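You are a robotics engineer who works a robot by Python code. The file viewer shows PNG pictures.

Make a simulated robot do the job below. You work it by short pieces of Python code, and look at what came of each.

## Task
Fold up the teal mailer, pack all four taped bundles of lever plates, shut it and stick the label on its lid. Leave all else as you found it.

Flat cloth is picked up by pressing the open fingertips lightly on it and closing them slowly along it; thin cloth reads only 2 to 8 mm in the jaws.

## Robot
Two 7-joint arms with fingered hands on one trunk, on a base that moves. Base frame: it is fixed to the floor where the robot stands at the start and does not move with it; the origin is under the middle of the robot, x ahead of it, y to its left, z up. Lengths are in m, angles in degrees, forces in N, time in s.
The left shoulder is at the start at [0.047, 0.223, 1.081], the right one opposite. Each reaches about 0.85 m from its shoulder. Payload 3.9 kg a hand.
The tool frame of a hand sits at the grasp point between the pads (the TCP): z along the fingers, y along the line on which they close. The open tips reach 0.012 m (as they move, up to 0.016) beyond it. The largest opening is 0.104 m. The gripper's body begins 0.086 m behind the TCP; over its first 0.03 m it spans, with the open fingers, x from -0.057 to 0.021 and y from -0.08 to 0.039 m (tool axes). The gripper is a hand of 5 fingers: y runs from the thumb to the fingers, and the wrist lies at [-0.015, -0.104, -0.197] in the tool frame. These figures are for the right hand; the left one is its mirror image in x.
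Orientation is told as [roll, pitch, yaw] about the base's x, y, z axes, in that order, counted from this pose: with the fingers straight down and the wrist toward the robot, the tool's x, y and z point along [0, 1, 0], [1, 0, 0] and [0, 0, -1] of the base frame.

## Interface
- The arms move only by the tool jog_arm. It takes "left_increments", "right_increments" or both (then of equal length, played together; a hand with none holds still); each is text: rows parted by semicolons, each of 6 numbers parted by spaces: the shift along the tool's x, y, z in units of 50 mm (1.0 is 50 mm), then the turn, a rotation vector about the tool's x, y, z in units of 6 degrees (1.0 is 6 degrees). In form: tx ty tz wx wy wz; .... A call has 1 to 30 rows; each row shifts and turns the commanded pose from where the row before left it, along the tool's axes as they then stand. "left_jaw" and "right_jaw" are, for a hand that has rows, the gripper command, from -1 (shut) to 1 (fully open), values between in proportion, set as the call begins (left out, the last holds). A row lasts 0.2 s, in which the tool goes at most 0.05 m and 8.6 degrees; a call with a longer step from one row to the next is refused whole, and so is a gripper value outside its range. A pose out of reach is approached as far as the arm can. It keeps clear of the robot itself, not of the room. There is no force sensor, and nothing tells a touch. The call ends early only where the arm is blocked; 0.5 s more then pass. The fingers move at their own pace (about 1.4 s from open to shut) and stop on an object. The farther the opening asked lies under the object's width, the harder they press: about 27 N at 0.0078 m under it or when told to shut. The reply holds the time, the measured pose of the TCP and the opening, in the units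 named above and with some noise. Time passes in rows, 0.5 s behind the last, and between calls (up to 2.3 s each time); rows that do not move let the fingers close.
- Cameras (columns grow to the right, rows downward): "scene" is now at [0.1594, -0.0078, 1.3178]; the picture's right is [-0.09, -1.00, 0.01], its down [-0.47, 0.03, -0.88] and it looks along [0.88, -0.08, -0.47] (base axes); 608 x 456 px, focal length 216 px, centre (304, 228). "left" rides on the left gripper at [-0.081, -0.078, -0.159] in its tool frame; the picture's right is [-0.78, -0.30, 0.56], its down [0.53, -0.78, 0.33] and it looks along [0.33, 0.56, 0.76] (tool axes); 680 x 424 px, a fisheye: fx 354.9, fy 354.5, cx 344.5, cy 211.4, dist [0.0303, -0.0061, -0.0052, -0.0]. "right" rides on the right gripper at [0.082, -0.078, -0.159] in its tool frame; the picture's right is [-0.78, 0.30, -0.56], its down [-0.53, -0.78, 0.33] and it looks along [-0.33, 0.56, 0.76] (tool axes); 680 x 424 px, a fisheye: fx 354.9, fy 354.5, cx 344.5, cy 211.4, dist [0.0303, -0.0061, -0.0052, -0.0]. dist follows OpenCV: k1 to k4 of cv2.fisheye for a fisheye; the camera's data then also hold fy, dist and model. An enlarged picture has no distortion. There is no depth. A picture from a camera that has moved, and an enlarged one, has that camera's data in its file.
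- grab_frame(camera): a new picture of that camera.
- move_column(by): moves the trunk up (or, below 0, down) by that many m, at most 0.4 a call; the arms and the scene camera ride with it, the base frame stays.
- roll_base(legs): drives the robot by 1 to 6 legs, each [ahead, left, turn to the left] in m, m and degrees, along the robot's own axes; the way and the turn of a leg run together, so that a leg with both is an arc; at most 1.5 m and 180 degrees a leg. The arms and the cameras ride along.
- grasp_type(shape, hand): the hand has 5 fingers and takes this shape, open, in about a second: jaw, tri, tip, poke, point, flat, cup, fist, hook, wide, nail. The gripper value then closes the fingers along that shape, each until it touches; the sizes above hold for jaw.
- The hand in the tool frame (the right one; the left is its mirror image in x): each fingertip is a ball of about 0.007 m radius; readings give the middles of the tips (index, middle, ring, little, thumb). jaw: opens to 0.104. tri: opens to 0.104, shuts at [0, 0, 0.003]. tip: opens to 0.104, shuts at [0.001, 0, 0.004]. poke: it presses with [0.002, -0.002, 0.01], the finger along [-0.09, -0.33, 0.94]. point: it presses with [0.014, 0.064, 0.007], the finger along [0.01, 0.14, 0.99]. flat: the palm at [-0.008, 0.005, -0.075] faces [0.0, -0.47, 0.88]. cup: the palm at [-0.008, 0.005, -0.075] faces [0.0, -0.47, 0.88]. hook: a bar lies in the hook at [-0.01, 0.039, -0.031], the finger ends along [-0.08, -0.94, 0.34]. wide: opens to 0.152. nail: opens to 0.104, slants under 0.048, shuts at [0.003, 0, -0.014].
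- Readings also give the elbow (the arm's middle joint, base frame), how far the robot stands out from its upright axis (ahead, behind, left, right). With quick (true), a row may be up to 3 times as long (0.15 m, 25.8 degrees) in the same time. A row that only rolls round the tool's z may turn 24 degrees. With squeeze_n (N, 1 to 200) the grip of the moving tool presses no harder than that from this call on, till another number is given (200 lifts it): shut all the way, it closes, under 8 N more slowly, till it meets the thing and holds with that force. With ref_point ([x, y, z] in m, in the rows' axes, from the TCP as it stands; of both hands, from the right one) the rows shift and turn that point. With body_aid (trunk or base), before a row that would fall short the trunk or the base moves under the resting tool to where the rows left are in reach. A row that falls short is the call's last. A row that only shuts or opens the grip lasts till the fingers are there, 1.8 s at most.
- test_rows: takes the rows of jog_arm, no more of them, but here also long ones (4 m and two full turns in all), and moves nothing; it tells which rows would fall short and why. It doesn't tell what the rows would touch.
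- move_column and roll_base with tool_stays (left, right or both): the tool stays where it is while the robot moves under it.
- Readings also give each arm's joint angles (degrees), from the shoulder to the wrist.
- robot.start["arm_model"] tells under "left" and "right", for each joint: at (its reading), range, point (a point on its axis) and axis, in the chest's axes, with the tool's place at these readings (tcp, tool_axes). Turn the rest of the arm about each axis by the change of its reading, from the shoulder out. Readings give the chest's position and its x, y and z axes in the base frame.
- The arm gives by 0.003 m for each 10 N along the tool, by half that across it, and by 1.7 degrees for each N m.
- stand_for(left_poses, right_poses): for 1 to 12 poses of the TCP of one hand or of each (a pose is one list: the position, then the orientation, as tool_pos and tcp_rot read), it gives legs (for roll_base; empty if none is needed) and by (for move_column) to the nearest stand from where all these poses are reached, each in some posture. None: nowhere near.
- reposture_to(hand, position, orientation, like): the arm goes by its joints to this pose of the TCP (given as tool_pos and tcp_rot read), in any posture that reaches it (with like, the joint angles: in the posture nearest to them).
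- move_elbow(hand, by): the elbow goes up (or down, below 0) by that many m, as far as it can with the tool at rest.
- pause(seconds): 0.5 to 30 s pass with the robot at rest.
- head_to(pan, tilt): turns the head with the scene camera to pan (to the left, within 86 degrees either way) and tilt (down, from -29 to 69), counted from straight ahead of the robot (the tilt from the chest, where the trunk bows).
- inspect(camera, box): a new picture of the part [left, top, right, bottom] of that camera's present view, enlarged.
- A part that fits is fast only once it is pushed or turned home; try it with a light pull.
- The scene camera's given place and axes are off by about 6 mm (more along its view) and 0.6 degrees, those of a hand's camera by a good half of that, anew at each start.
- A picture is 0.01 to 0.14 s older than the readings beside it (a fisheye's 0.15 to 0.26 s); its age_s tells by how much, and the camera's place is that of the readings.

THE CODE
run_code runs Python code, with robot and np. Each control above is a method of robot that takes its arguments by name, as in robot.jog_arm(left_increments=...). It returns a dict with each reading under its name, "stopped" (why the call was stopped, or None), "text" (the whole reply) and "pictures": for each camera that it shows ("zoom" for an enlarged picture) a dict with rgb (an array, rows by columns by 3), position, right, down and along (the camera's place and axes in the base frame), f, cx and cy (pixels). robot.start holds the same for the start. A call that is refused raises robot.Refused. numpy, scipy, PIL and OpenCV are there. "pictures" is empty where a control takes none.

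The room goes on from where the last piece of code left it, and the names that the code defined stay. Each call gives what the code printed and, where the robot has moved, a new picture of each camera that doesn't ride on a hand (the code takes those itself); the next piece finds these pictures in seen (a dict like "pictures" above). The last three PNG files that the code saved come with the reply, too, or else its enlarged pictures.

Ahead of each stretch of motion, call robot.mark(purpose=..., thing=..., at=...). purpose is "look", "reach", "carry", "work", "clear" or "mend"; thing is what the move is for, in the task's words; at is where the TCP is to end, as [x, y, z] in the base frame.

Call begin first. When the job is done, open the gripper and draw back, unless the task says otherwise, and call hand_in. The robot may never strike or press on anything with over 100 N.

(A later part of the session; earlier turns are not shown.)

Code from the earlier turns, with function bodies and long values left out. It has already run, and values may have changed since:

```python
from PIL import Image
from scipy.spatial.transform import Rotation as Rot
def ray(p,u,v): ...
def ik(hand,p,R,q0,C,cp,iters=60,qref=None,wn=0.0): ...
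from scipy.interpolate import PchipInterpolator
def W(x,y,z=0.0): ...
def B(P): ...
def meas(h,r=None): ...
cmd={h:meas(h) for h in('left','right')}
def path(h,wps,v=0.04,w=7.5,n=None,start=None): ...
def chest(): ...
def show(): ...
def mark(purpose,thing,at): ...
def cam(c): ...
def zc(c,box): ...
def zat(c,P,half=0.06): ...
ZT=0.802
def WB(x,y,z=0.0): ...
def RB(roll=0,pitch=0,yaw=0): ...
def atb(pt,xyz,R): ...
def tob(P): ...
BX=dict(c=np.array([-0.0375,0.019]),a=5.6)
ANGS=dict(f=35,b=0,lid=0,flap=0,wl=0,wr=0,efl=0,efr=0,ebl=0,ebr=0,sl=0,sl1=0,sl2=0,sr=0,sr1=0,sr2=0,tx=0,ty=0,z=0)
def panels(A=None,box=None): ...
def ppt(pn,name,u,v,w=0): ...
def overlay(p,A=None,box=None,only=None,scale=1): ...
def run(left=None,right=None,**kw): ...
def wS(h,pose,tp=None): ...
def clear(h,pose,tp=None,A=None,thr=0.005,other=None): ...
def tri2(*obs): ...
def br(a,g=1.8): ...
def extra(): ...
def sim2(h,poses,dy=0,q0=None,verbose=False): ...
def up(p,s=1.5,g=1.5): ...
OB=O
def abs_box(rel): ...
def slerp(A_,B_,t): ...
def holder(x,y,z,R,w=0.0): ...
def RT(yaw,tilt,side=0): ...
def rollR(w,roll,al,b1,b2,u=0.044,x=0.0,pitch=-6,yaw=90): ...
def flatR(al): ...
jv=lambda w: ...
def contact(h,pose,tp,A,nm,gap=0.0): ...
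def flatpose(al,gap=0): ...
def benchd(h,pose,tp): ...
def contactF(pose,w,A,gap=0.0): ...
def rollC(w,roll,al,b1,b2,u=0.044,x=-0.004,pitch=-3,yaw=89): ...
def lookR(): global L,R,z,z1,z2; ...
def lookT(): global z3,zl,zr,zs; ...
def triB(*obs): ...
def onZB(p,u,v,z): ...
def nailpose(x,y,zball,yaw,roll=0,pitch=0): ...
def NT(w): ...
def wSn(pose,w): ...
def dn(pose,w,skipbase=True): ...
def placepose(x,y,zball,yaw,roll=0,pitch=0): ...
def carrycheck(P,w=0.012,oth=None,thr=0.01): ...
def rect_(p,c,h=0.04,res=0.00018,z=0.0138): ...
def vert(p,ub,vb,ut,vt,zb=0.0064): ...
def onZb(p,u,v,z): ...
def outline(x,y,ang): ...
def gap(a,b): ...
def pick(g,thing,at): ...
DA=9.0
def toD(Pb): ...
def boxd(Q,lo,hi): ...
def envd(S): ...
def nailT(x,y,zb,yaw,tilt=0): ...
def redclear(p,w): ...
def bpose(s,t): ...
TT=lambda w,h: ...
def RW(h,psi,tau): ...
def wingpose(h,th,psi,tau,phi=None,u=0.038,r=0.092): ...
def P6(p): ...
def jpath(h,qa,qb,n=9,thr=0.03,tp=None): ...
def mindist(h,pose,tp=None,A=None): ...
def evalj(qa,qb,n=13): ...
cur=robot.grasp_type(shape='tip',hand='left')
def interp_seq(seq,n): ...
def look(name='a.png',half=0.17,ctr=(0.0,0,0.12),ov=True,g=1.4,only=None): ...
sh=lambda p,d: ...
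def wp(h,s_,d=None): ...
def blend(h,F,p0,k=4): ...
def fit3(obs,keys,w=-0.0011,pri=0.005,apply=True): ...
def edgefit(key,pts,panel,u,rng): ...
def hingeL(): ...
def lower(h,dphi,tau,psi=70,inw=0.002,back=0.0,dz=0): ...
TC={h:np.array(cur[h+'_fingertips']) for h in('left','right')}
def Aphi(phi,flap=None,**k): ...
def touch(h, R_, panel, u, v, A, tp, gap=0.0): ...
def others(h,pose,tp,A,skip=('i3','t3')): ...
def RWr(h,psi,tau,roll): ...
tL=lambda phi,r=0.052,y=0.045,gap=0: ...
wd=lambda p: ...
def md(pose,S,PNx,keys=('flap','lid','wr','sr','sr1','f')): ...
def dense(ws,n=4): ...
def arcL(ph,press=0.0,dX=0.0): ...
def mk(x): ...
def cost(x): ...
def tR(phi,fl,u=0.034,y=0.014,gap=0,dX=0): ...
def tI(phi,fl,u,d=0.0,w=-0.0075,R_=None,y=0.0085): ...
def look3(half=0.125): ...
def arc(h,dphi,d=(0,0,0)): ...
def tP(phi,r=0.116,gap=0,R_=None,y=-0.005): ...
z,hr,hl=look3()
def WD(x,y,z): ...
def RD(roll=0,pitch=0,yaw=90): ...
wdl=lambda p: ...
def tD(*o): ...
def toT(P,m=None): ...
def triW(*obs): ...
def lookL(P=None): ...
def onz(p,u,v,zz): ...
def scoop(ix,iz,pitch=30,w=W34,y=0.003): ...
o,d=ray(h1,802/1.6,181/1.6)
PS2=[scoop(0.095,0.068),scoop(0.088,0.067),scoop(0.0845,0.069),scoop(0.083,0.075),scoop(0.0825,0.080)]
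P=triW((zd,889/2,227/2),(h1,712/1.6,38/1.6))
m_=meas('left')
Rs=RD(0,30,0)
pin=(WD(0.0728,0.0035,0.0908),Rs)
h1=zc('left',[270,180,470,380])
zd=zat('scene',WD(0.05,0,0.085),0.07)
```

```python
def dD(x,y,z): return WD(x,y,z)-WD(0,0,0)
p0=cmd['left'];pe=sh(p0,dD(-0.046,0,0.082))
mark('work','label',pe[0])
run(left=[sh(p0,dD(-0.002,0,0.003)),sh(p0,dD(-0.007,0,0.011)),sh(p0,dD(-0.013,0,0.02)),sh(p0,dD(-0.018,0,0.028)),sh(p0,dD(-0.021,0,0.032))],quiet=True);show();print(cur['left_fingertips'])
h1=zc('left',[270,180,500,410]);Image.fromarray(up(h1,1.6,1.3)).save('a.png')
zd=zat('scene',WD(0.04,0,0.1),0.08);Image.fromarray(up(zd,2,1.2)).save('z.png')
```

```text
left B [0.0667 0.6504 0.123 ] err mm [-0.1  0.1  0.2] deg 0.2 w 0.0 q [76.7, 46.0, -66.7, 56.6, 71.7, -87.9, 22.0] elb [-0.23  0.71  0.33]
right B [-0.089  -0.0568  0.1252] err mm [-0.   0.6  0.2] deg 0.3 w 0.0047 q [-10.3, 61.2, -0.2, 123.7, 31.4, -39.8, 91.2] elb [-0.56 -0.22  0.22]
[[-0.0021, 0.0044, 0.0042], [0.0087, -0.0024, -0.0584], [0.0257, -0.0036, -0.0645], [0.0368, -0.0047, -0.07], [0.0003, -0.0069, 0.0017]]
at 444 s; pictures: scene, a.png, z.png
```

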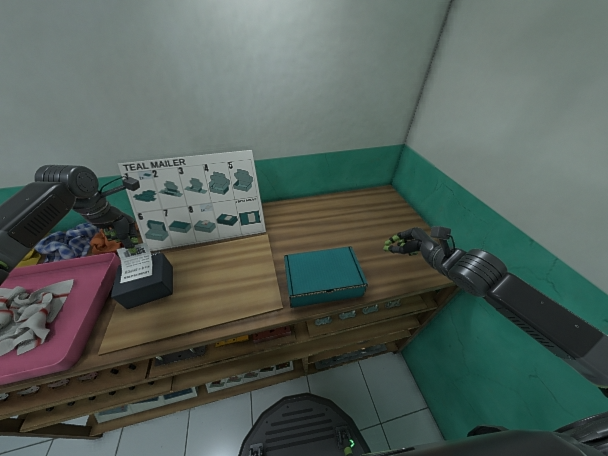

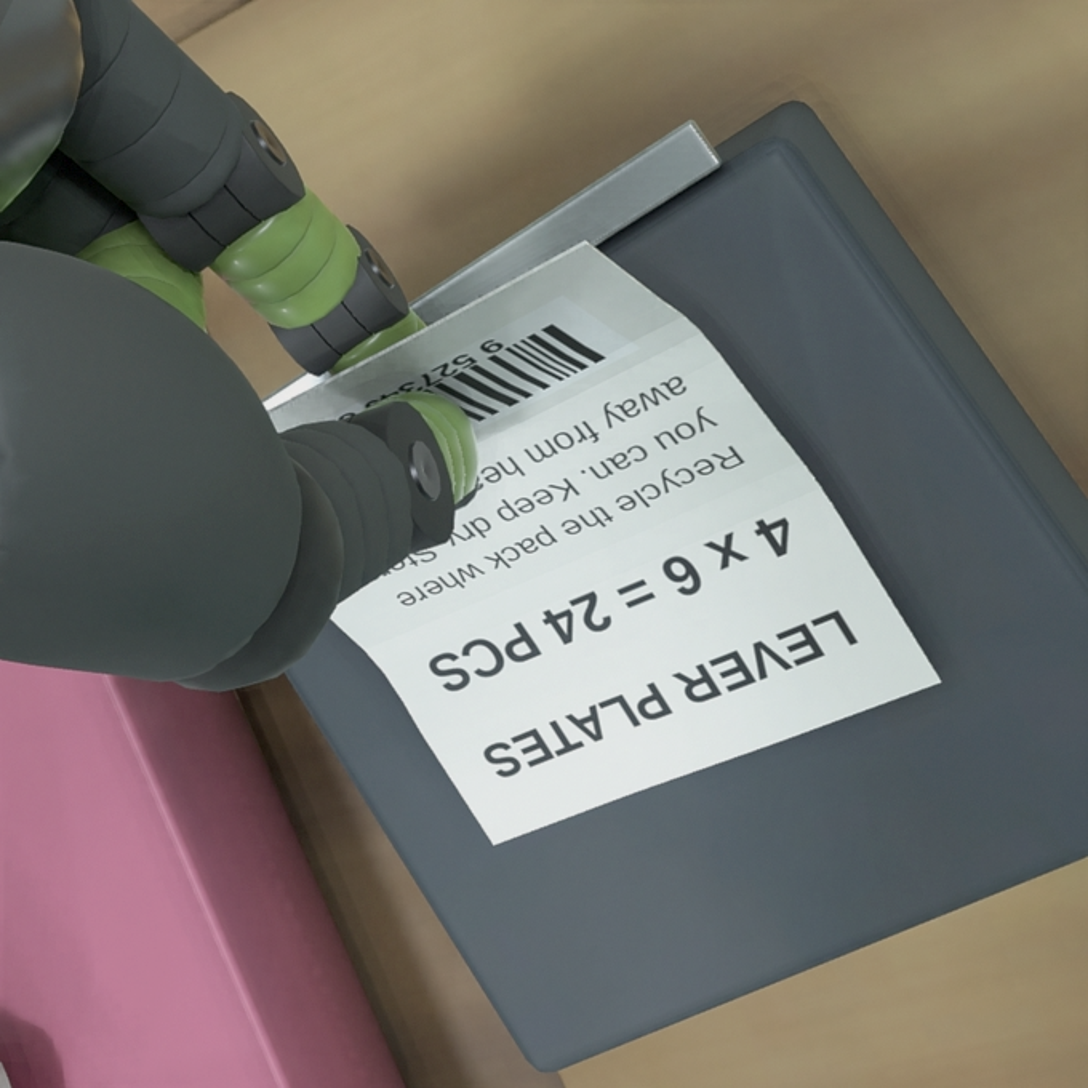

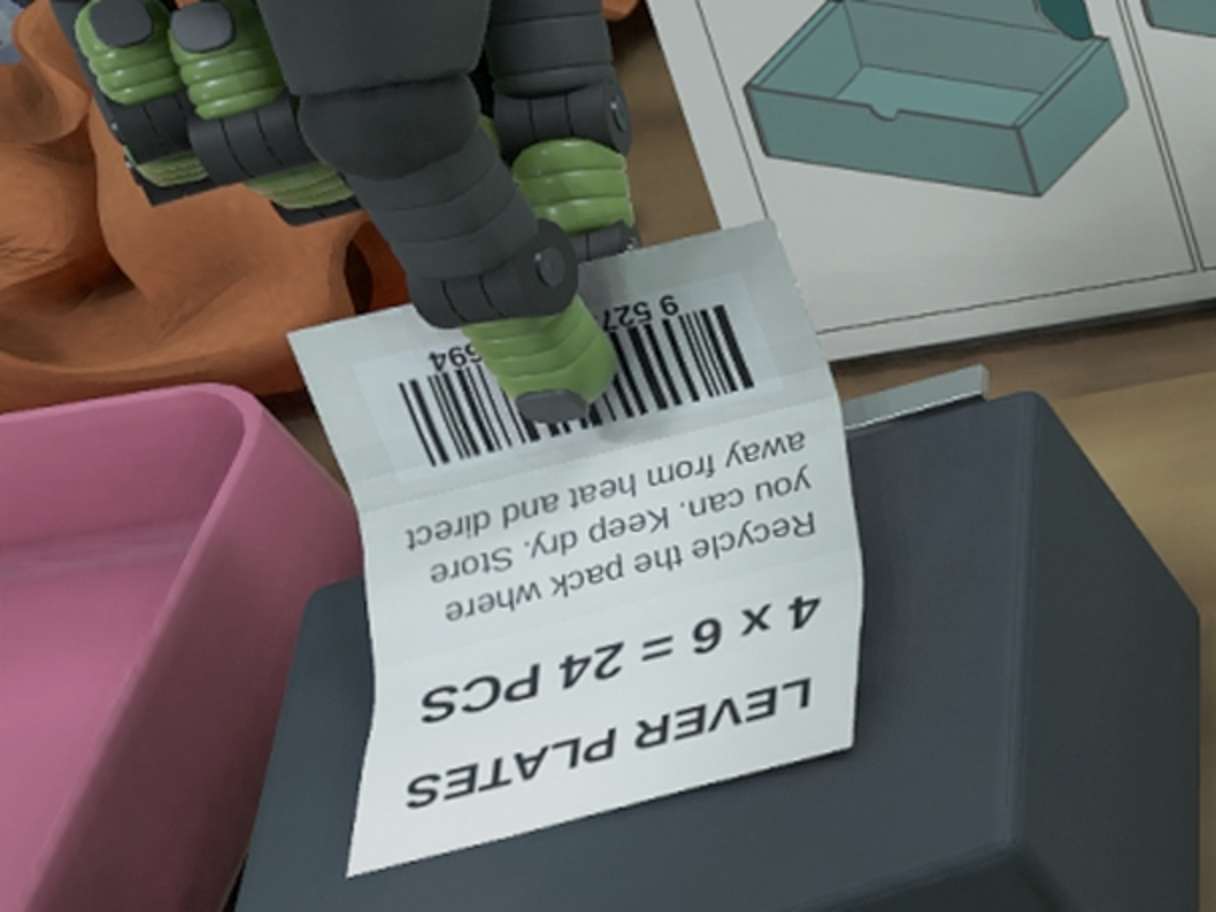

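```python
run(left=path('left',[sh(p0,dD(-0.036,0,0.06)),sh(p0,dD(-0.046,-0.004,0.095))],v=0.014),quiet=True);show();print(cur['left_fingertips'])
h1=zc('left',[270,180,500,410]);Image.fromarray(up(h1,1.6,1.3)).save('a.png')
zd=zat('scene',WD(0.02,0,0.13),0.09);Image.fromarray(up(zd,2,1.2)).save('z.png')
hr=zat('right',WD(0.02,0,0.13),0.12);Image.fromarray(up(hr,1.2,1.2)).save('b.png')
```

```text
left B [0.0422 0.6421 0.1838] err mm [-0.6 -0.3 -2. ] deg 0.2 w 0.0 q [81.1, 50.8, -66.2, 67.1, 74.2, -95.4, 27.3] elb [-0.24  0.74  0.35]
right B [-0.0889 -0.0568  0.1251] err mm [0.1 0.6 0.1] deg 0.3 w 0.0047 q [-10.3, 61.0, -0.4, 123.5, 31.2, -39.7, 91.1] elb [-0.56 -0.21  0.23]
[[-0.0021, 0.0044, 0.0042], [0.0087, -0.0024, -0.0584], [0.0257, -0.0036, -0.0645], [0.0368, -0.0047, -0.07], [0.0003, -0.0069, 0.0017]]
Traceback (most recent call last):
  File "code318", line 4, in <module>
    hr=zat('right',WD(0.02,0,0.13),0.12);Image.fromarray(up(hr,1.2,1.2)).save('b.png')
  File "code16", line 65, in zat
    return zc(c,[max(0,u-rx),max(0,v-r),min(Wd,u+rx),min(H,v+r)])
  File "code16", line 58, in zc
    def zc(c,box): return cal(zoom(c,box),c)
                              ~~~~^^^^^^^
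  File "code5", line 29, in zoom
    return robot.inspect(camera=cam,box=[int(b) for b in box])['pictures']['zoom']
           ~~~~~~~~~~~~~^^^^^^^^^^^^^^^^^^^^^^^^^^^^^^^^^^^^^^
Refused: -45 is not a number from 0 to 680
at 447 s; pictures: scene, a.png, z.png
```

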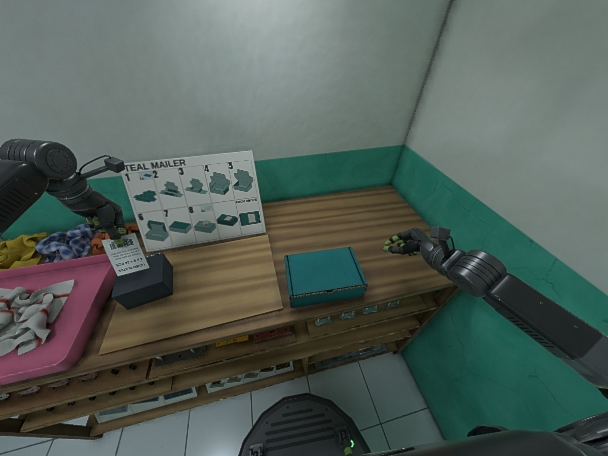

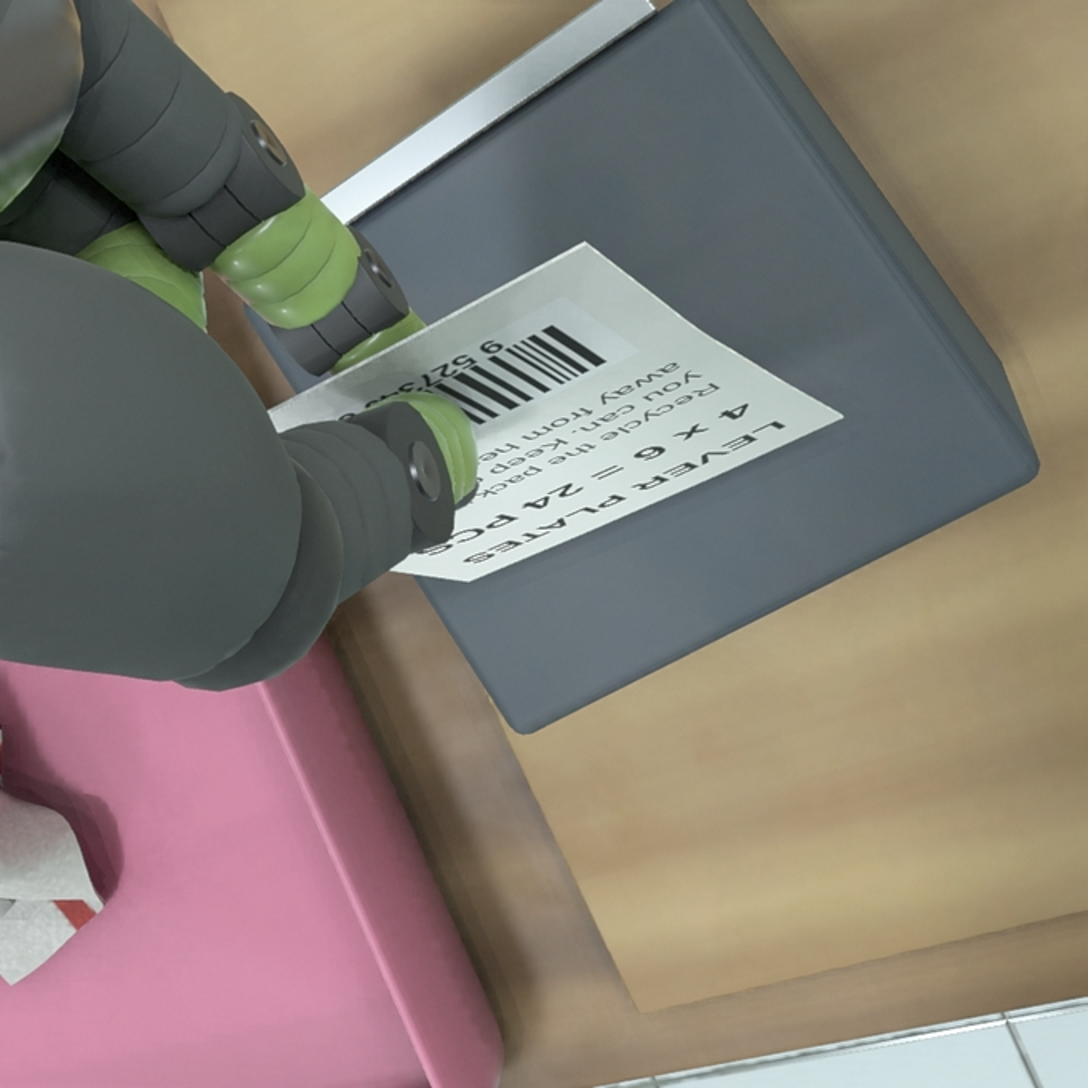

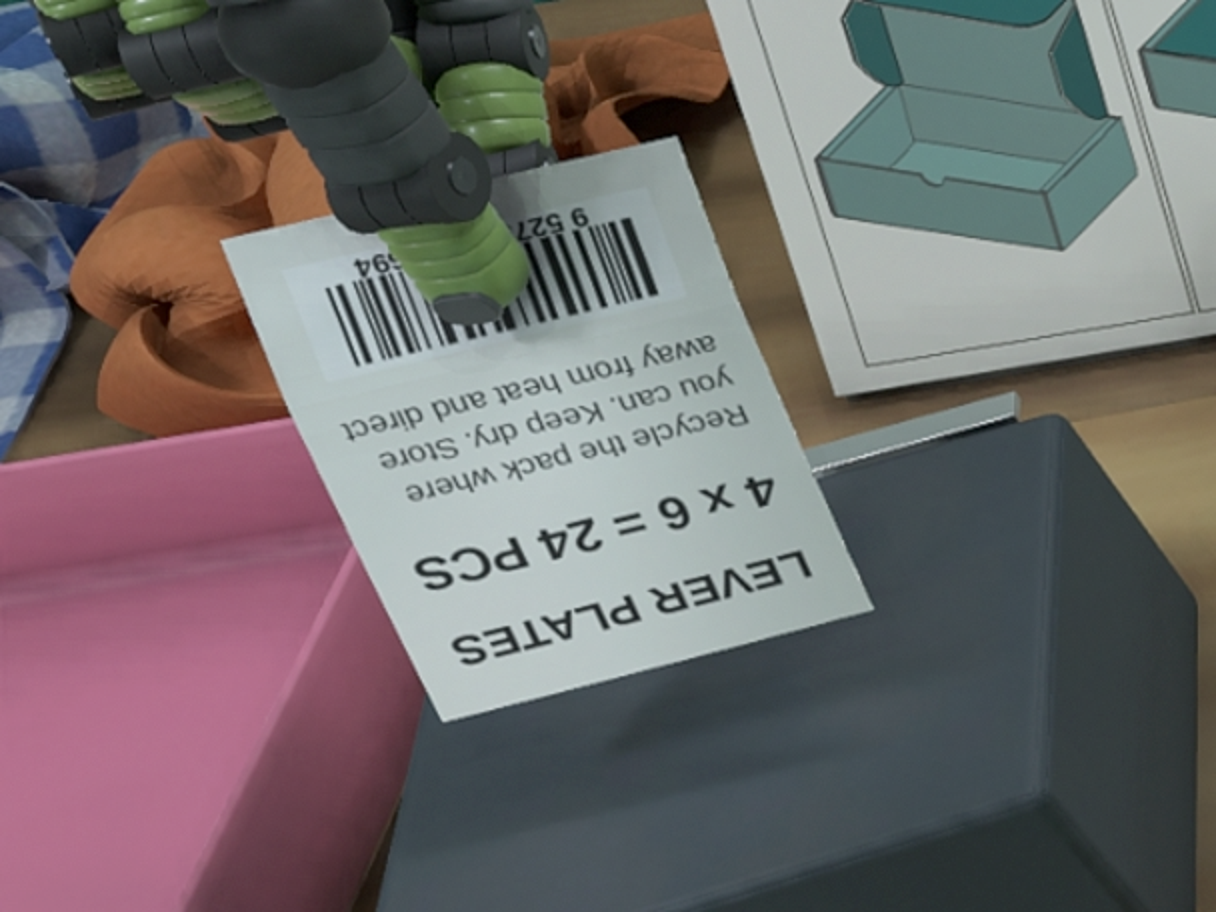

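```python
m_=meas('left')
for nm,a_,b_ in(('tr',(677,137),(584,242)),('br',(873,608),(843,416)),('bl',(443,721),(470,581))):
    P=triW((zd,a_[0]/2,a_[1]/2),(h1,b_[0]/1.6,b_[1]/1.6));print(nm,'tool',toT(P).round(4),'D',toD(B(P))[0].round(4))
TP_=np.array(cur['left_fingertips']);TC['left']=TP_
C,cp=chest();u_,_,vt_=np.linalg.svd(C);C=u_@vt_
PIN=(TP_[0]+TP_[4])/2;print(PIN)
def RL(tau,turn=True):
    # tau: fingers' angle below the horizontal, pointing to the label's free end; index underneath
    return RB(0,-(90-tau),180) if turn else RB(0,90-tau,0)
for turn in(True,False):
    for tau in(70,55,45,35):
        for x,z_ in((-0.005,0.15),(-0.03,0.10),(-0.037,0.085)):
            R_=RL(tau,turn);p_=atb(PIN,(x if turn else -x,-0.022,z_),R_);best=None
            for q0 in([57,1,-61,77,72,-75,-110],[40,20,-40,90,-60,60,0],[57,20,-61,77,72,-75,10]):
                q,e,el=ik('left',p_[0],p_[1],q0,C,cp,iters=120)
                if best is None or e<best[1]-1e-4:best=(q,e,el)
            print(turn,tau,(x,z_),round(wdl(p_),3),best[0].round(),round(best[1],4),B(best[2]).round(2),clear('left',p_,TP_,thr=0.01))
```

```text
tr tool [-0.0393 -0.0022 -0.0124] D [ 0.0305 -0.04    0.1955]
br tool [-0.0388 -0.0047  0.0864] D [-0.0212 -0.0394  0.1114]
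bl tool [0.0363 0.0008 0.0857] D [-0.0162  0.0357  0.1093]
[-0.0009 -0.0012  0.0029]
True 70 (-0.005, 0.15) 0.592 [  80.  -19.  -69.   48.   80. -107. -113.] 0.0 [-0.2   0.36  0.33] []
True 70 (-0.03, 0.1) 0.576 [  73.  -16.  -72.   55.   78. -104. -109.] 0.0 [-0.2   0.38  0.29] []
True 70 (-0.037, 0.085) 0.573 [  71.  -16.  -73.   57.   77. -103. -108.] 0.0 [-0.2   0.38  0.28] ['lid-i3 8']
True 55 (-0.005, 0.15) 0.549 [ 85. -12. -83.  67. -97.  95.  79.] 0.0 [-0.18  0.4   0.35] []
True 55 (-0.03, 0.1) 0.535 [  71.  -13.  -76.   72.   67. -100.  -99.] 0.0001 [-0.19  0.4   0.28] []
True 55 (-0.037, 0.085) 0.532 [ 70. -12. -77.  73.  66. -99. -99.] 0.0001 [-0.2   0.4   0.27] ['lid-i3 7']
True 45 (-0.005, 0.15) 0.523 [  83.  -11.  -83.   76. -109.   95.   86.] 0.0 [-0.18  0.4   0.34] []
True 45 (-0.03, 0.1) 0.511 [ 71. -11. -80.  79.  59. -99. -93.] 0.0 [-0.19  0.4   0.27] []
True 45 (-0.037, 0.085) 0.509 [ 69. -11. -81.  80.  57. -98. -93.] 0.0 [-0.2   0.4   0.26] ['lid-i3 6']
True 35 (-0.005, 0.15) 0.5 [  76.  -11.  -80.   83.   54. -100.  -91.] 0.0 [-0.18  0.4   0.3 ] []
True 35 (-0.03, 0.1) 0.491 [ 70. -11. -85.  85.  50. -98. -88.] 0.0 [-0.19  0.41  0.27] []
True 35 (-0.037, 0.085) 0.49 [ 68. -11. -86.  86.  48. -98. -87.] 0.0 [-0.2   0.41  0.26] ['f-m1 10', 'f-m2 10', 'lid-i3 6']
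False 70 (-0.005, 0.15) 0.536 [  56.  -22.  -41.   71.   10. -113.   49.] 0.0 [-0.24  0.35  0.22] []
False 70 (-0.03, 0.1) 0.558 [  54.  -23.  -39.   63.    7. -103.   46.] 0.0 [-0.25  0.35  0.21] []
False 70 (-0.037, 0.085) 0.566 [  53.  -23.  -39.   60.    6. -101.   46.] 0.0 [-0.25  0.35  0.21] ['lid-i3 6']
False 55 (-0.005, 0.15) 0.581 [  66.  -22.  -40.   53.   28. -112.   50.] 0.0 [-0.22  0.35  0.27] []
False 55 (-0.03, 0.1) 0.604 [  68.  -22.  -46.   41.   33. -101.   48.] 0.0 [-0.22  0.35  0.28] []
False 55 (-0.037, 0.085) 0.612 [ 68. -23. -47.  36.  33. -97.  46.] 0.0 [-0.22  0.35  0.28] ['lid-i3 5']
False 45 (-0.005, 0.15) 0.612 [  76.  -22.  -49.   36.   49. -107.   50.] 0.0 [-0.21  0.35  0.32] []
False 45 (-0.03, 0.1) 0.636 [  84.  -21.  -90.   25.  -90.   89. -133.] 0.0098 [-0.2   0.35  0.35] []
False 45 (-0.037, 0.085) 0.644 [ 83. -21. -90.  24.  89. -87.  46.] 0.0157 [-0.2   0.35  0.34] ['lid-i3 5']
False 35 (-0.005, 0.15) 0.643 [ 88. -19. -90.  28. 101. -98.  49.] 0.0175 [-0.19  0.36  0.37] []
False 35 (-0.03, 0.1) 0.668 [ 83. -21. -90.  20.  96. -93.  43.] 0.033 [-0.2   0.35  0.34] []
False 35 (-0.037, 0.085) 0.676 [ 82. -22. -90.  17.  95. -92.  41.] 0.0381 [-0.2   0.35  0.33] ['lid-i3 4', 'lid-i2 9']
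at 447 s; pictures: none, as the robot has not moved
```

```python
ca=zc('scene',[232,205,268,232]);Image.fromarray(up(ca,2,1.4)).save('a.png')
z=zat('scene',WB(0,0,0.06),0.115);Image.fromarray(up(z,2.2,1.6)).save('z.png')
hr=cam('right');Image.fromarray(up(hr,2,1.5)).save('b.png')
```

```text
at 447 s; pictures: a.png, z.png, b.png
```

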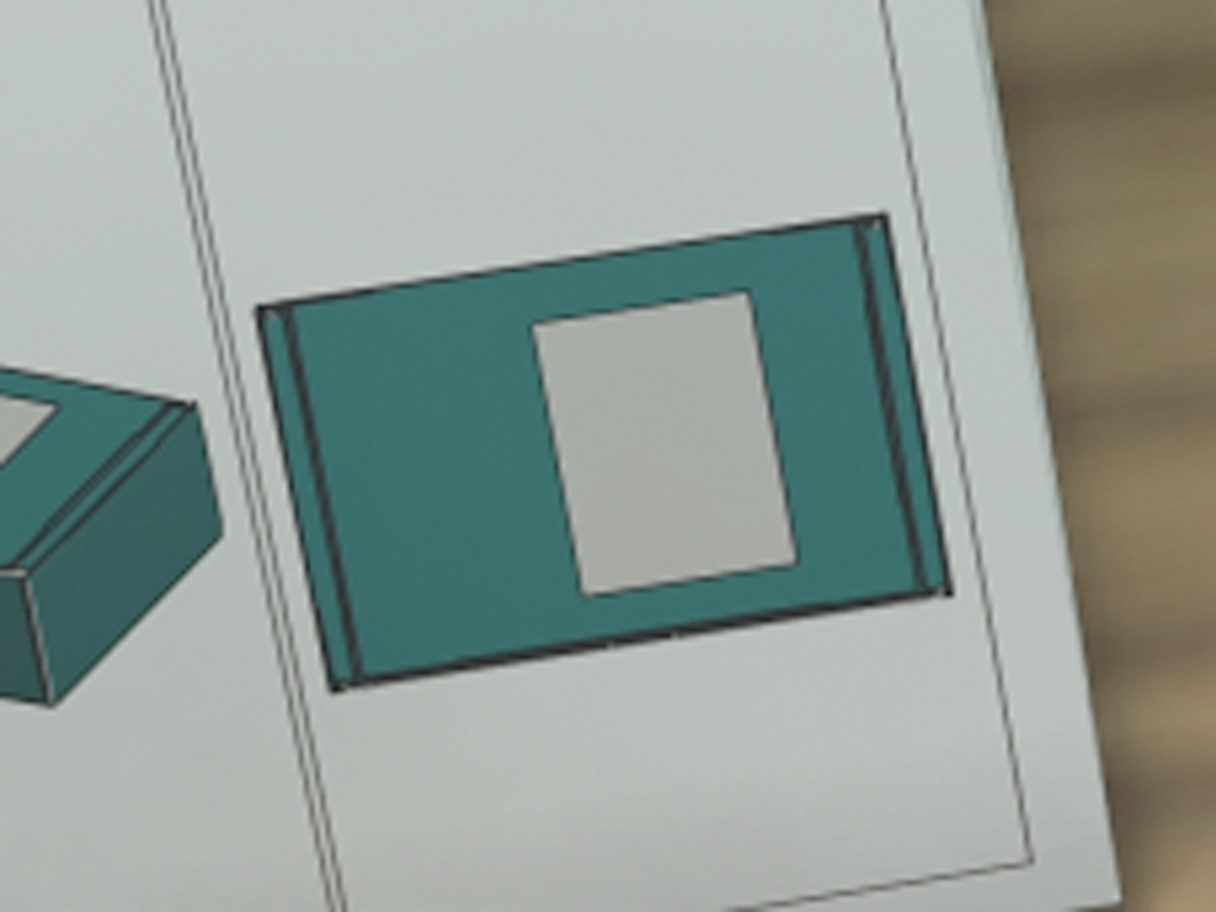

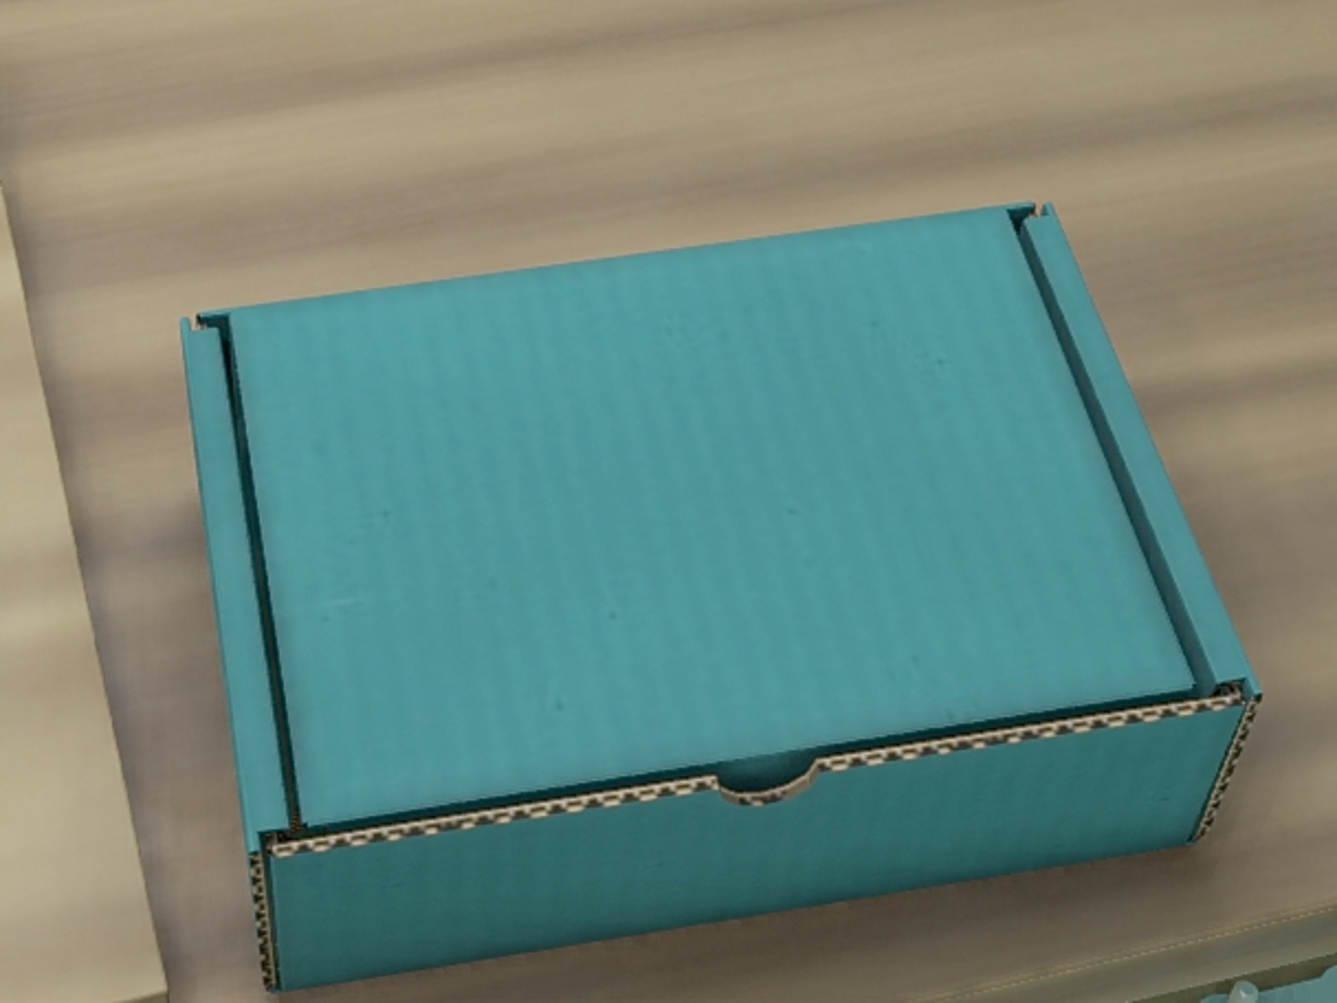

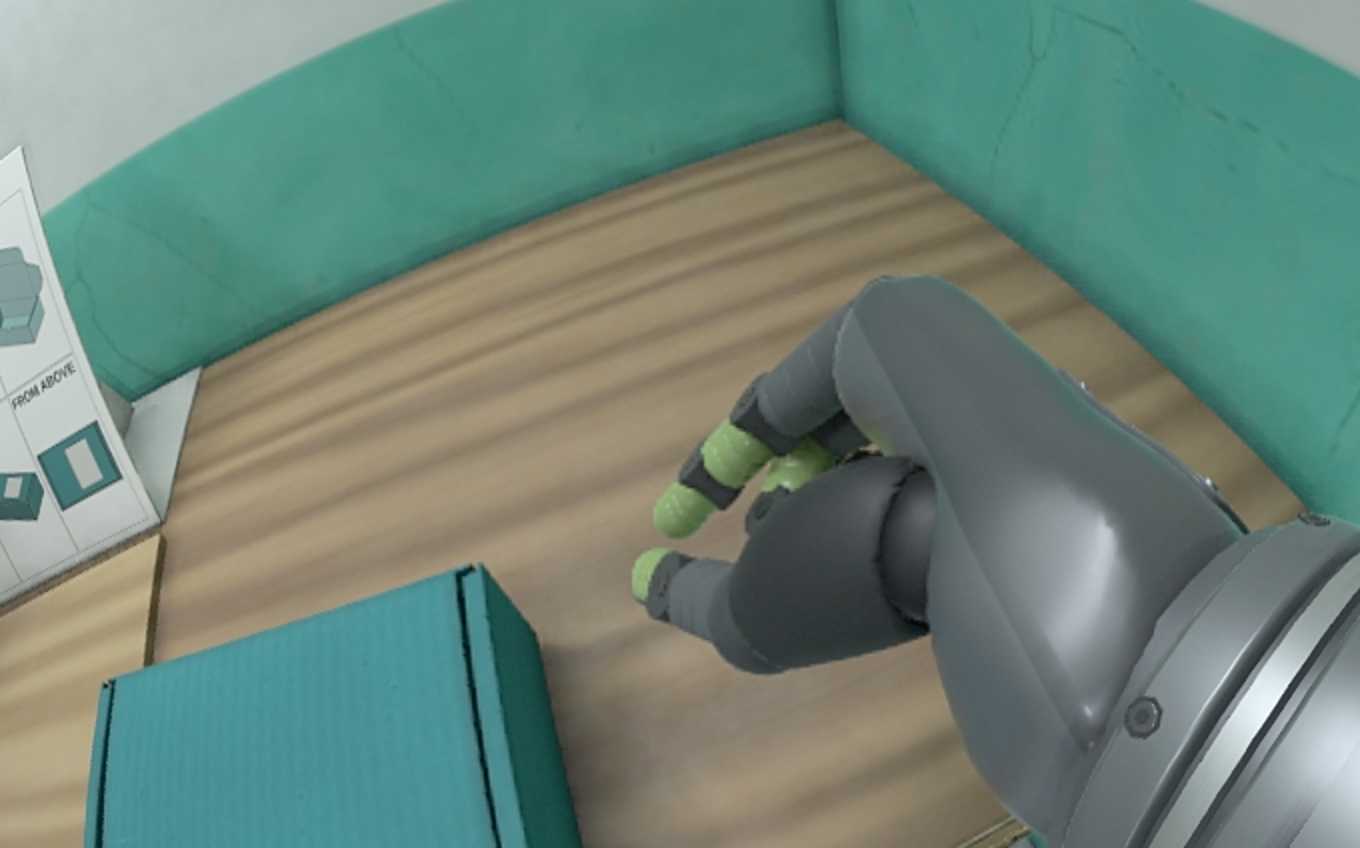

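```python
import cv2
Hc=cv2.getPerspectiveTransform(np.float32([[259,307],[887,214],[951,594],[332,691]]),np.float32([[0.0707,0.109],[0.0707,-0.109],[-0.0707,-0.109],[-0.0707,0.109]]))
lc=cv2.perspectiveTransform(np.float32([[[532,324],[749,292],[797,563],[583,596]]]),Hc)[0];print(lc.round(4),lc.mean(0))
obs=OB(z,2.2,[(199,318,'b',0.0645,0.1045),(1034,207,'b',0.0645,-0.1045),(275,850,'f',0.0645,-0.1045),(1240,699,'f',0.0645,0.1045),(717,782,'f',0.0645,-0.0112),(819,765,'f',0.0645,0.0112),(281,990,'f',-0.001,-0.1045),(1189,843,'f',-0.001,0.1045),(301,826,'lid',0.133,0.097),(1196,686,'lid',0.133,-0.097)])
obs+=OB(hr,2,[(473,568,'b',0.0645,-0.1045),(108,682,'b',0.0645,0.1045)])
fit3(obs,['lid','b','f'],pri=0.1);print(BX,ANGS['b']+ANGS['lid']-90)
ANGS['flap']=88
pn=panels();print([tob(ppt(pn,'lid',r,0,-0.0022)).round(4) for r in(0,0.0175,0.067,0.1175,0.133)])
```

```text
[[ 0.0502  0.0185]
 [ 0.0501 -0.0572]
 [-0.0506 -0.0575]
 [-0.0505  0.0179]] [-0.0002 -0.0196]
shift [-0.5 -2.4  0.2] {'lid': 90.517, 'b': 90.885, 'f': 88.881} res [0.3 0.6 0.9 0.9 0.3 0.2 0.3 1.1 0.6 0.8 0.8 0.2]
{'c': array([-0.0852,  0.1305]), 'a': np.float64(-4.07443409806351)} 91.40204523974023
[array([0.0675, 0.    , 0.0689]), array([0.05  , 0.    , 0.0685]), array([0.0005, 0.    , 0.0673]), array([-0.05 ,  0.   ,  0.066]), array([-0.0655,  0.    ,  0.0656])]
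at 447 s; pictures: none, as the robot has not moved
```

```python
YL=-0.0196
Rz_=lambda a:Rot.from_euler('z',a,degrees=True).as_matrix()
Rpl=RL(42)@Rz_(4)
LBL=np.array([[-0.0388,-0.0047,0.0864],[0.0363,0.0008,0.0857],[-0.0393,-0.0022,-0.0124]])
preP=atb(PIN,(-0.014,YL,0.147),Rpl)
print([tob(preP[0]+preP[1]@l).round(4) for l in LBL])
R0_=cmd['left'][1];Rend0=Rz_(180+(DA-BX['a']))@Rpl   # end pose turned back to the start heading
ytot=-(180+(DA-BX['a']))
def Rc(f): return Rz_(ytot*f)@slerp(R0_,Rend0,f)
print(np.degrees(Rot.from_matrix(Rc(1).T@Rpl).magnitude()),np.degrees(Rot.from_matrix(R0_.T@Rend0).magnitude()))
N=28;wt=np.ones(N);wt[[0,-1]]=0.5;f=np.cumsum(wt)/wt.sum()
b0=B(cmd['left'][0]);b1=B(preP[0])
ip=PchipInterpolator([0,0.25,0.6,0.85,1],np.array([b0,[0.0,0.53,0.19],[-0.07,0.30,0.18],[-0.097,0.15,0.165],b1]))
PCa=[(W(*ip(t)),Rc(t)) for t in f]
print([round(float(B(p_[0]+p_[1]@LBL[0])[2]),3) for p_ in PCa[::3]])
RSp=wS('right',cmd['right'])
print([c for p_ in PCa for c in clear('left',p_,TP_,thr=0.02,other=RSp)],min(envd(wS('left',p_,TP_))['card'][0] for p_ in PCa))
sim2('left',PCa[::3],verbose=True)
run(left=PCa,test=True)
```

```text
[array([0.0521, 0.018 , 0.0957]), array([ 0.0444, -0.0566,  0.0882]), array([-0.023 ,  0.0186,  0.16  ])]
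1.5622078279209387e-14 18.43551403296937
[0.114, 0.119, 0.122, 0.123, 0.121, 0.119, 0.117, 0.112, 0.105, 0.096]
[] 110
   [ 81.  50. -66.  67.  75. -96.  24.] 0.0001 [-0.24  0.73  0.35]
   [ 81.  47. -67.  72.  78. -98.  11.] 0.0 [-0.23  0.72  0.35]
   [  82.   43.  -68.   78.   80. -100.   -0.] 0.0 [-0.21  0.7   0.35]
   [  82.   36.  -70.   83.   82. -102.  -10.] 0.0001 [-0.19  0.66  0.35]
   [  83.   26.  -73.   86.   82. -104.  -18.] 0.0001 [-0.17  0.61  0.34]
   [  84.   14.  -77.   85.   81. -104.  -29.] 0.0001 [-0.16  0.55  0.35]
   [  85.    3.  -80.   81.   80. -104.  -44.] 0.0001 [-0.16  0.48  0.35]
   [  86.   -8.  -83.   75.   77. -101.  -61.] 0.0001 [-0.17  0.42  0.36]
   [ 86. -12. -86.  74.  75. -98. -78.] 0.0001 [-0.18  0.4   0.36]
   [ 86. -12. -89.  78.  73. -94. -92.] 0.0 [-0.18  0.4   0.35]
left n 10 end q [ 86. -12. -89.  78.  73. -94. -92.] maxerr 0.0001 q4 67.0 86.0 q6min -104.0 elbow Y min 0.396 z min 0.344
left n 28 end q [ 86. -12. -89.  78.  73. -93. -92.] maxerr 0.0002 q6min -104.0 elbow Y min 0.394 z min 0.344
every row is in reach
left fingertips at the last pose, as now bent (base frame): [[0.621, 0.131, 0.943], [0.581, 0.111, 0.99], [0.58, 0.094, 0.994], [0.579, 0.082, 0.997], [0.627, 0.13, 0.953]]
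at 447 s; pictures: scene
```

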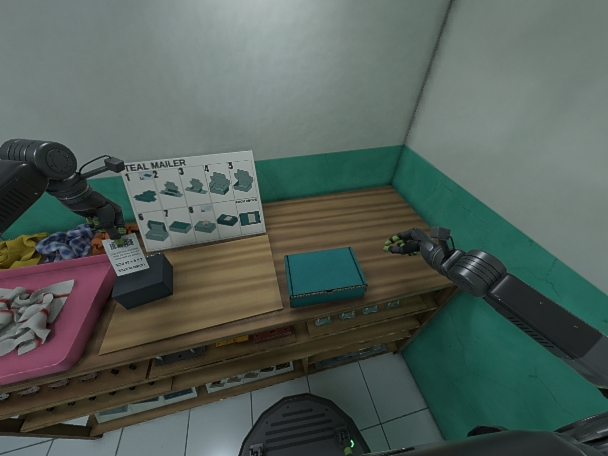

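```python
Rpl=RL(42)@Rz_(-4.2)
preP=atb(PIN,(-0.014,YL,0.146),Rpl)
print([tob(preP[0]+preP[1]@l).round(4) for l in LBL])
Rend0=Rz_(180+(DA-BX['a']))@Rpl;b1=B(preP[0])
ip=PchipInterpolator([0,0.25,0.6,0.85,1],np.array([b0,[0.0,0.53,0.19],[-0.07,0.30,0.18],[-0.097,0.15,0.165],b1]))
PCa=[(W(*ip(t)),Rc(t)) for t in f]
mark('carry','label',WB(-0.03,YL,0.083))
run(left=PCa,quiet=True);show();print(extra(),cur['left_fingertips'])
h1=zc('left',[270,170,520,420]);Image.fromarray(up(h1,1.6,1.3)).save('a.png')
z=zat('scene',WB(0.01,-0.01,0.09),0.1);Image.fromarray(up(z,2,1.4)).save('z.png')
hr=zc('right',[0,140,300,424]);Image.fromarray(up(hr,1.6,1.4)).save('b.png')
```

```text
[array([0.0485, 0.0185, 0.0907]), array([ 0.048 , -0.0569,  0.0911]), array([-0.0267,  0.0188,  0.1549])]
left B [-0.1042  0.1114  0.1457] err mm [-0.7  0.3 -1.4] deg 0.2 w 0.0 q [88.0, -9.1, -91.2, 81.9, 75.3, -86.8, -84.3] elb [-0.17  0.41  0.36]
right B [-0.0902 -0.0585  0.1242] err mm [-1.2 -1.1 -0.8] deg 0.3 w 0.0047 q [-10.1, 60.8, -0.6, 123.7, 30.9, -40.0, 91.1] elb [-0.56 -0.22  0.23]
['time_s: 453.3'] [[-0.0021, 0.0044, 0.0042], [0.0087, -0.0024, -0.0584], [0.0257, -0.0036, -0.0645], [0.0368, -0.0047, -0.07], [-0.0009, -0.0066, 0.0024]]
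at 453 s; pictures: scene, a.png, z.png, b.png
```

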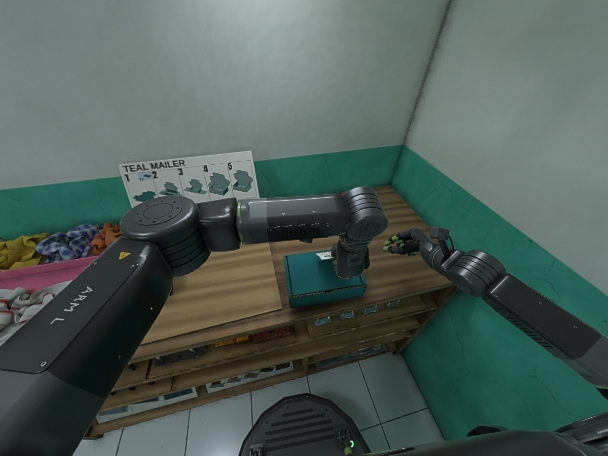

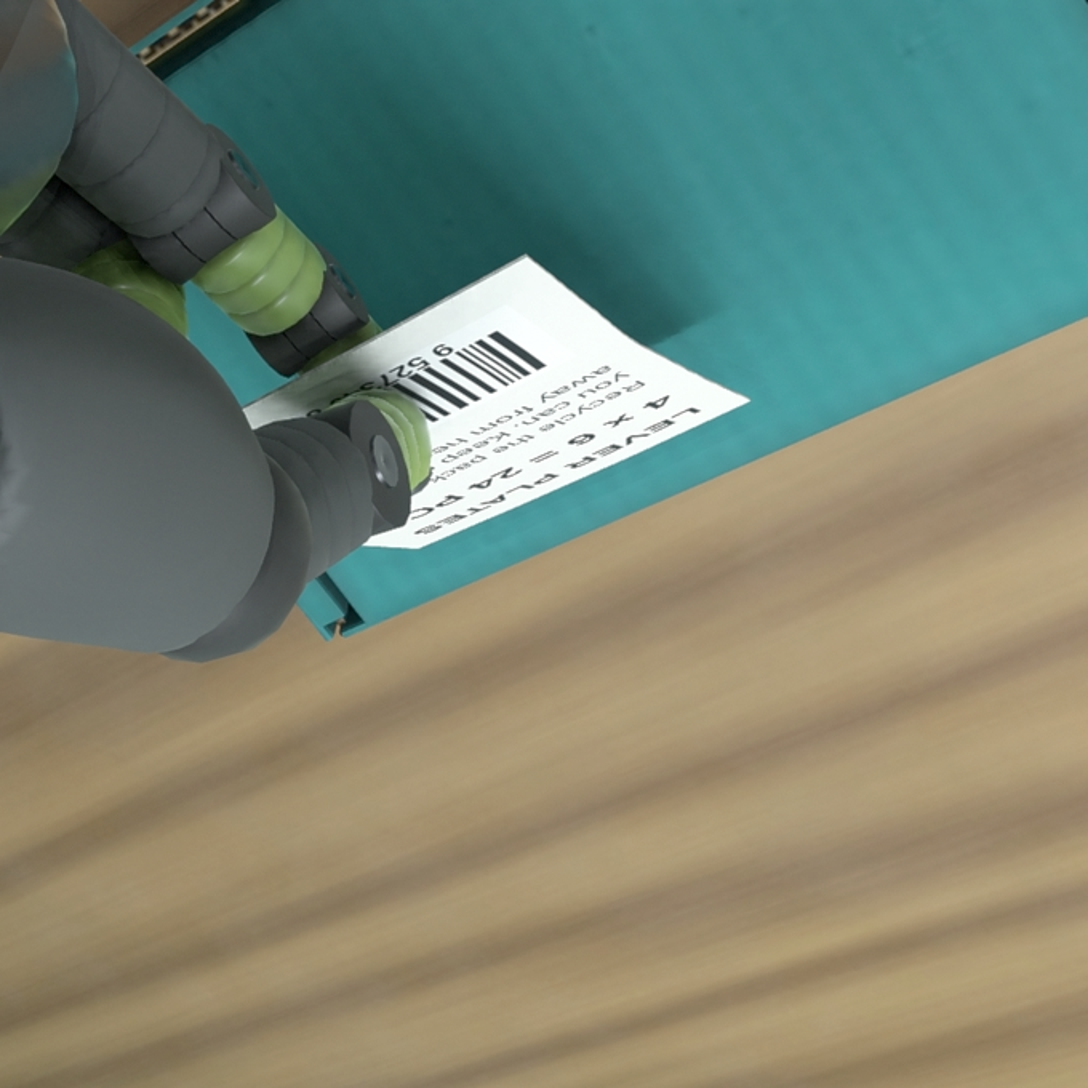

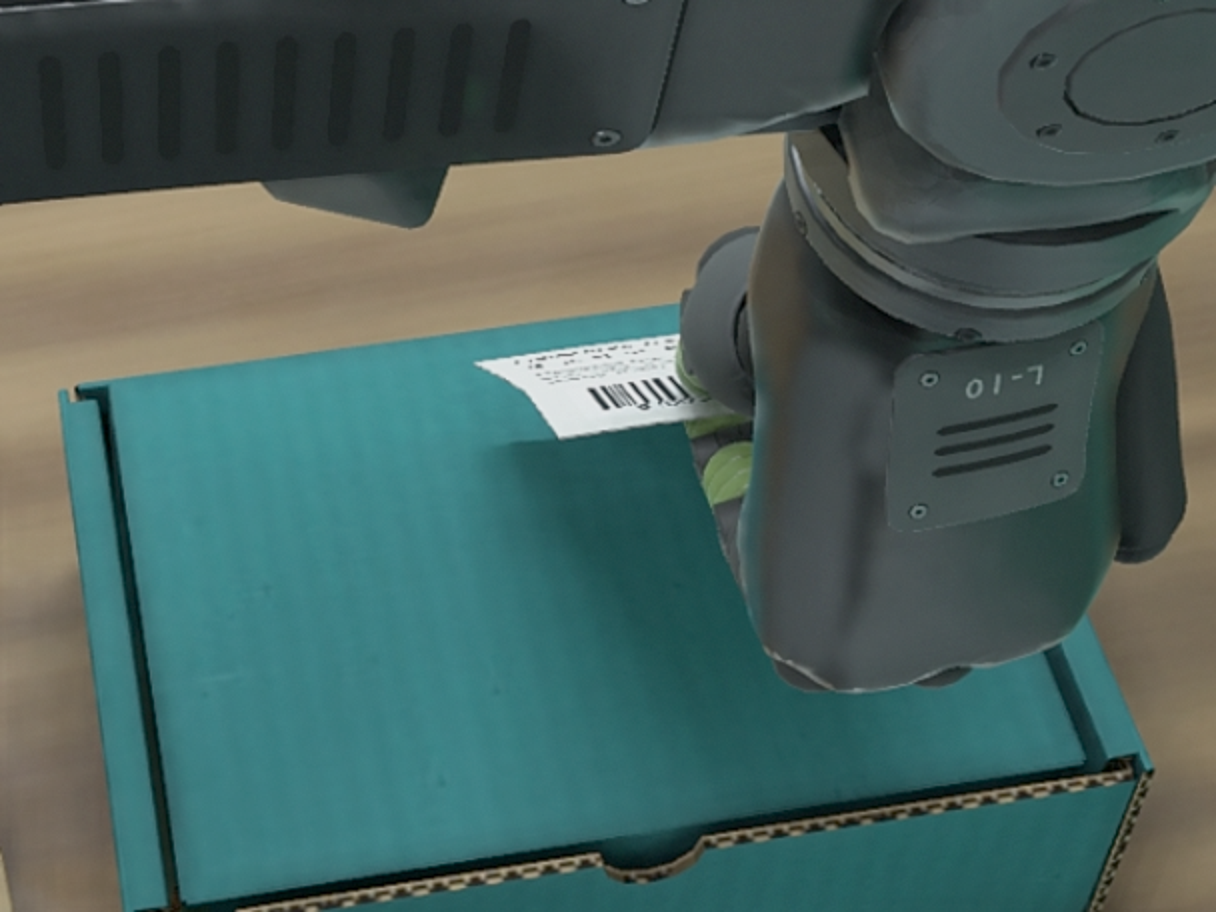

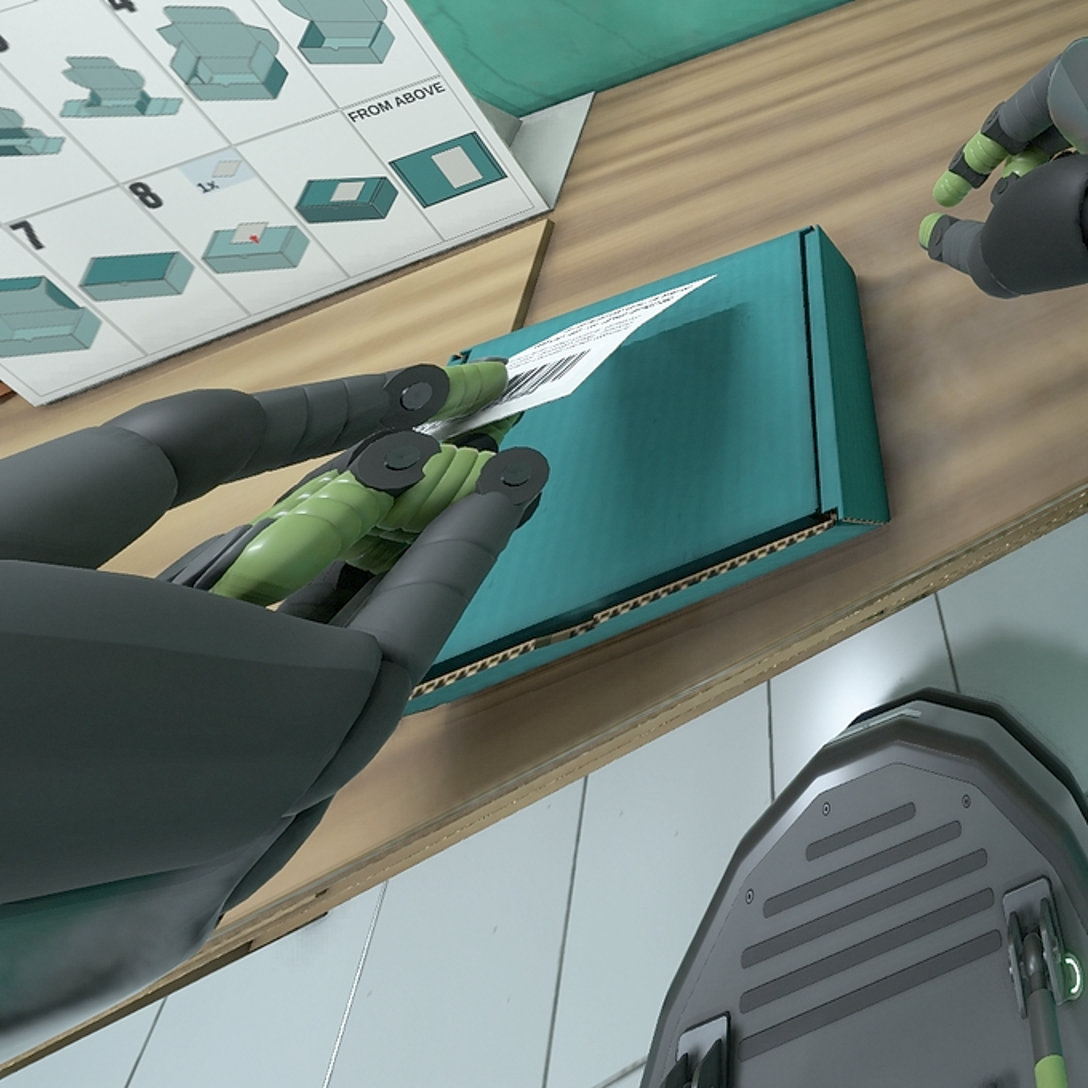

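```python
print('far left',tri2((h1,750/1.6,401/1.6),(z,474/2,362/2)))
print('far right',tri2((h1,418/1.6,549/1.6),(hr,717/1.6,275/1.6)))
print('near left',tri2((h1,526/1.6,255/1.6),(z,559/2,439/2)))
print('box back right',tri2((h1,343/1.6,632/1.6),(hr,811/1.6,229/1.6)),tob(ppt(pn,'b',0.0645,-0.1045,-0.0011)).round(4))
for nm,p_,u,v in(('h1',h1,343/1.6,632/1.6),('hr',hr,811/1.6,229/1.6)):
    o,d=ray(p_,u,v);print(nm,tob(o+(ZT+0.0667-o[2])/d[2]*d).round(4))
o,d=ray(z,77/2,388/2);print('scene back left',tob(o+(ZT+0.0667-o[2])/d[2]*d).round(4))
h2=zc('left',[430,60,680,330]);Image.fromarray(overlay(h2,only=['lid','b','f'],scale=1.5)).save('a.png')
hr2=zc('right',[150,230,330,410]);Image.fromarray(overlay({**hr2,'rgb':br(hr2['rgb'],1.3)},only=['lid','b','f'],scale=1.5)).save('b.png')
```

```text
far left (array([0.0474, 0.0146, 0.0834]), [np.float64(1.0), np.float64(1.0)])
far right (array([ 0.0453, -0.0595,  0.086 ]), [np.float64(0.1), np.float64(0.1)])
near left (array([-0.0276,  0.0154,  0.1518]), [np.float64(0.9), np.float64(0.9)])
box back right (array([ 0.0713, -0.1027,  0.0629]), [np.float64(0.2), np.float64(0.2)]) [ 0.0686 -0.1045  0.0667]
h1 [ 0.069  -0.1002  0.0667]
hr [ 0.0681 -0.1041  0.0667]
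scene back left [0.0689 0.1044 0.0667]
at 453 s; pictures: a.png, b.png
```

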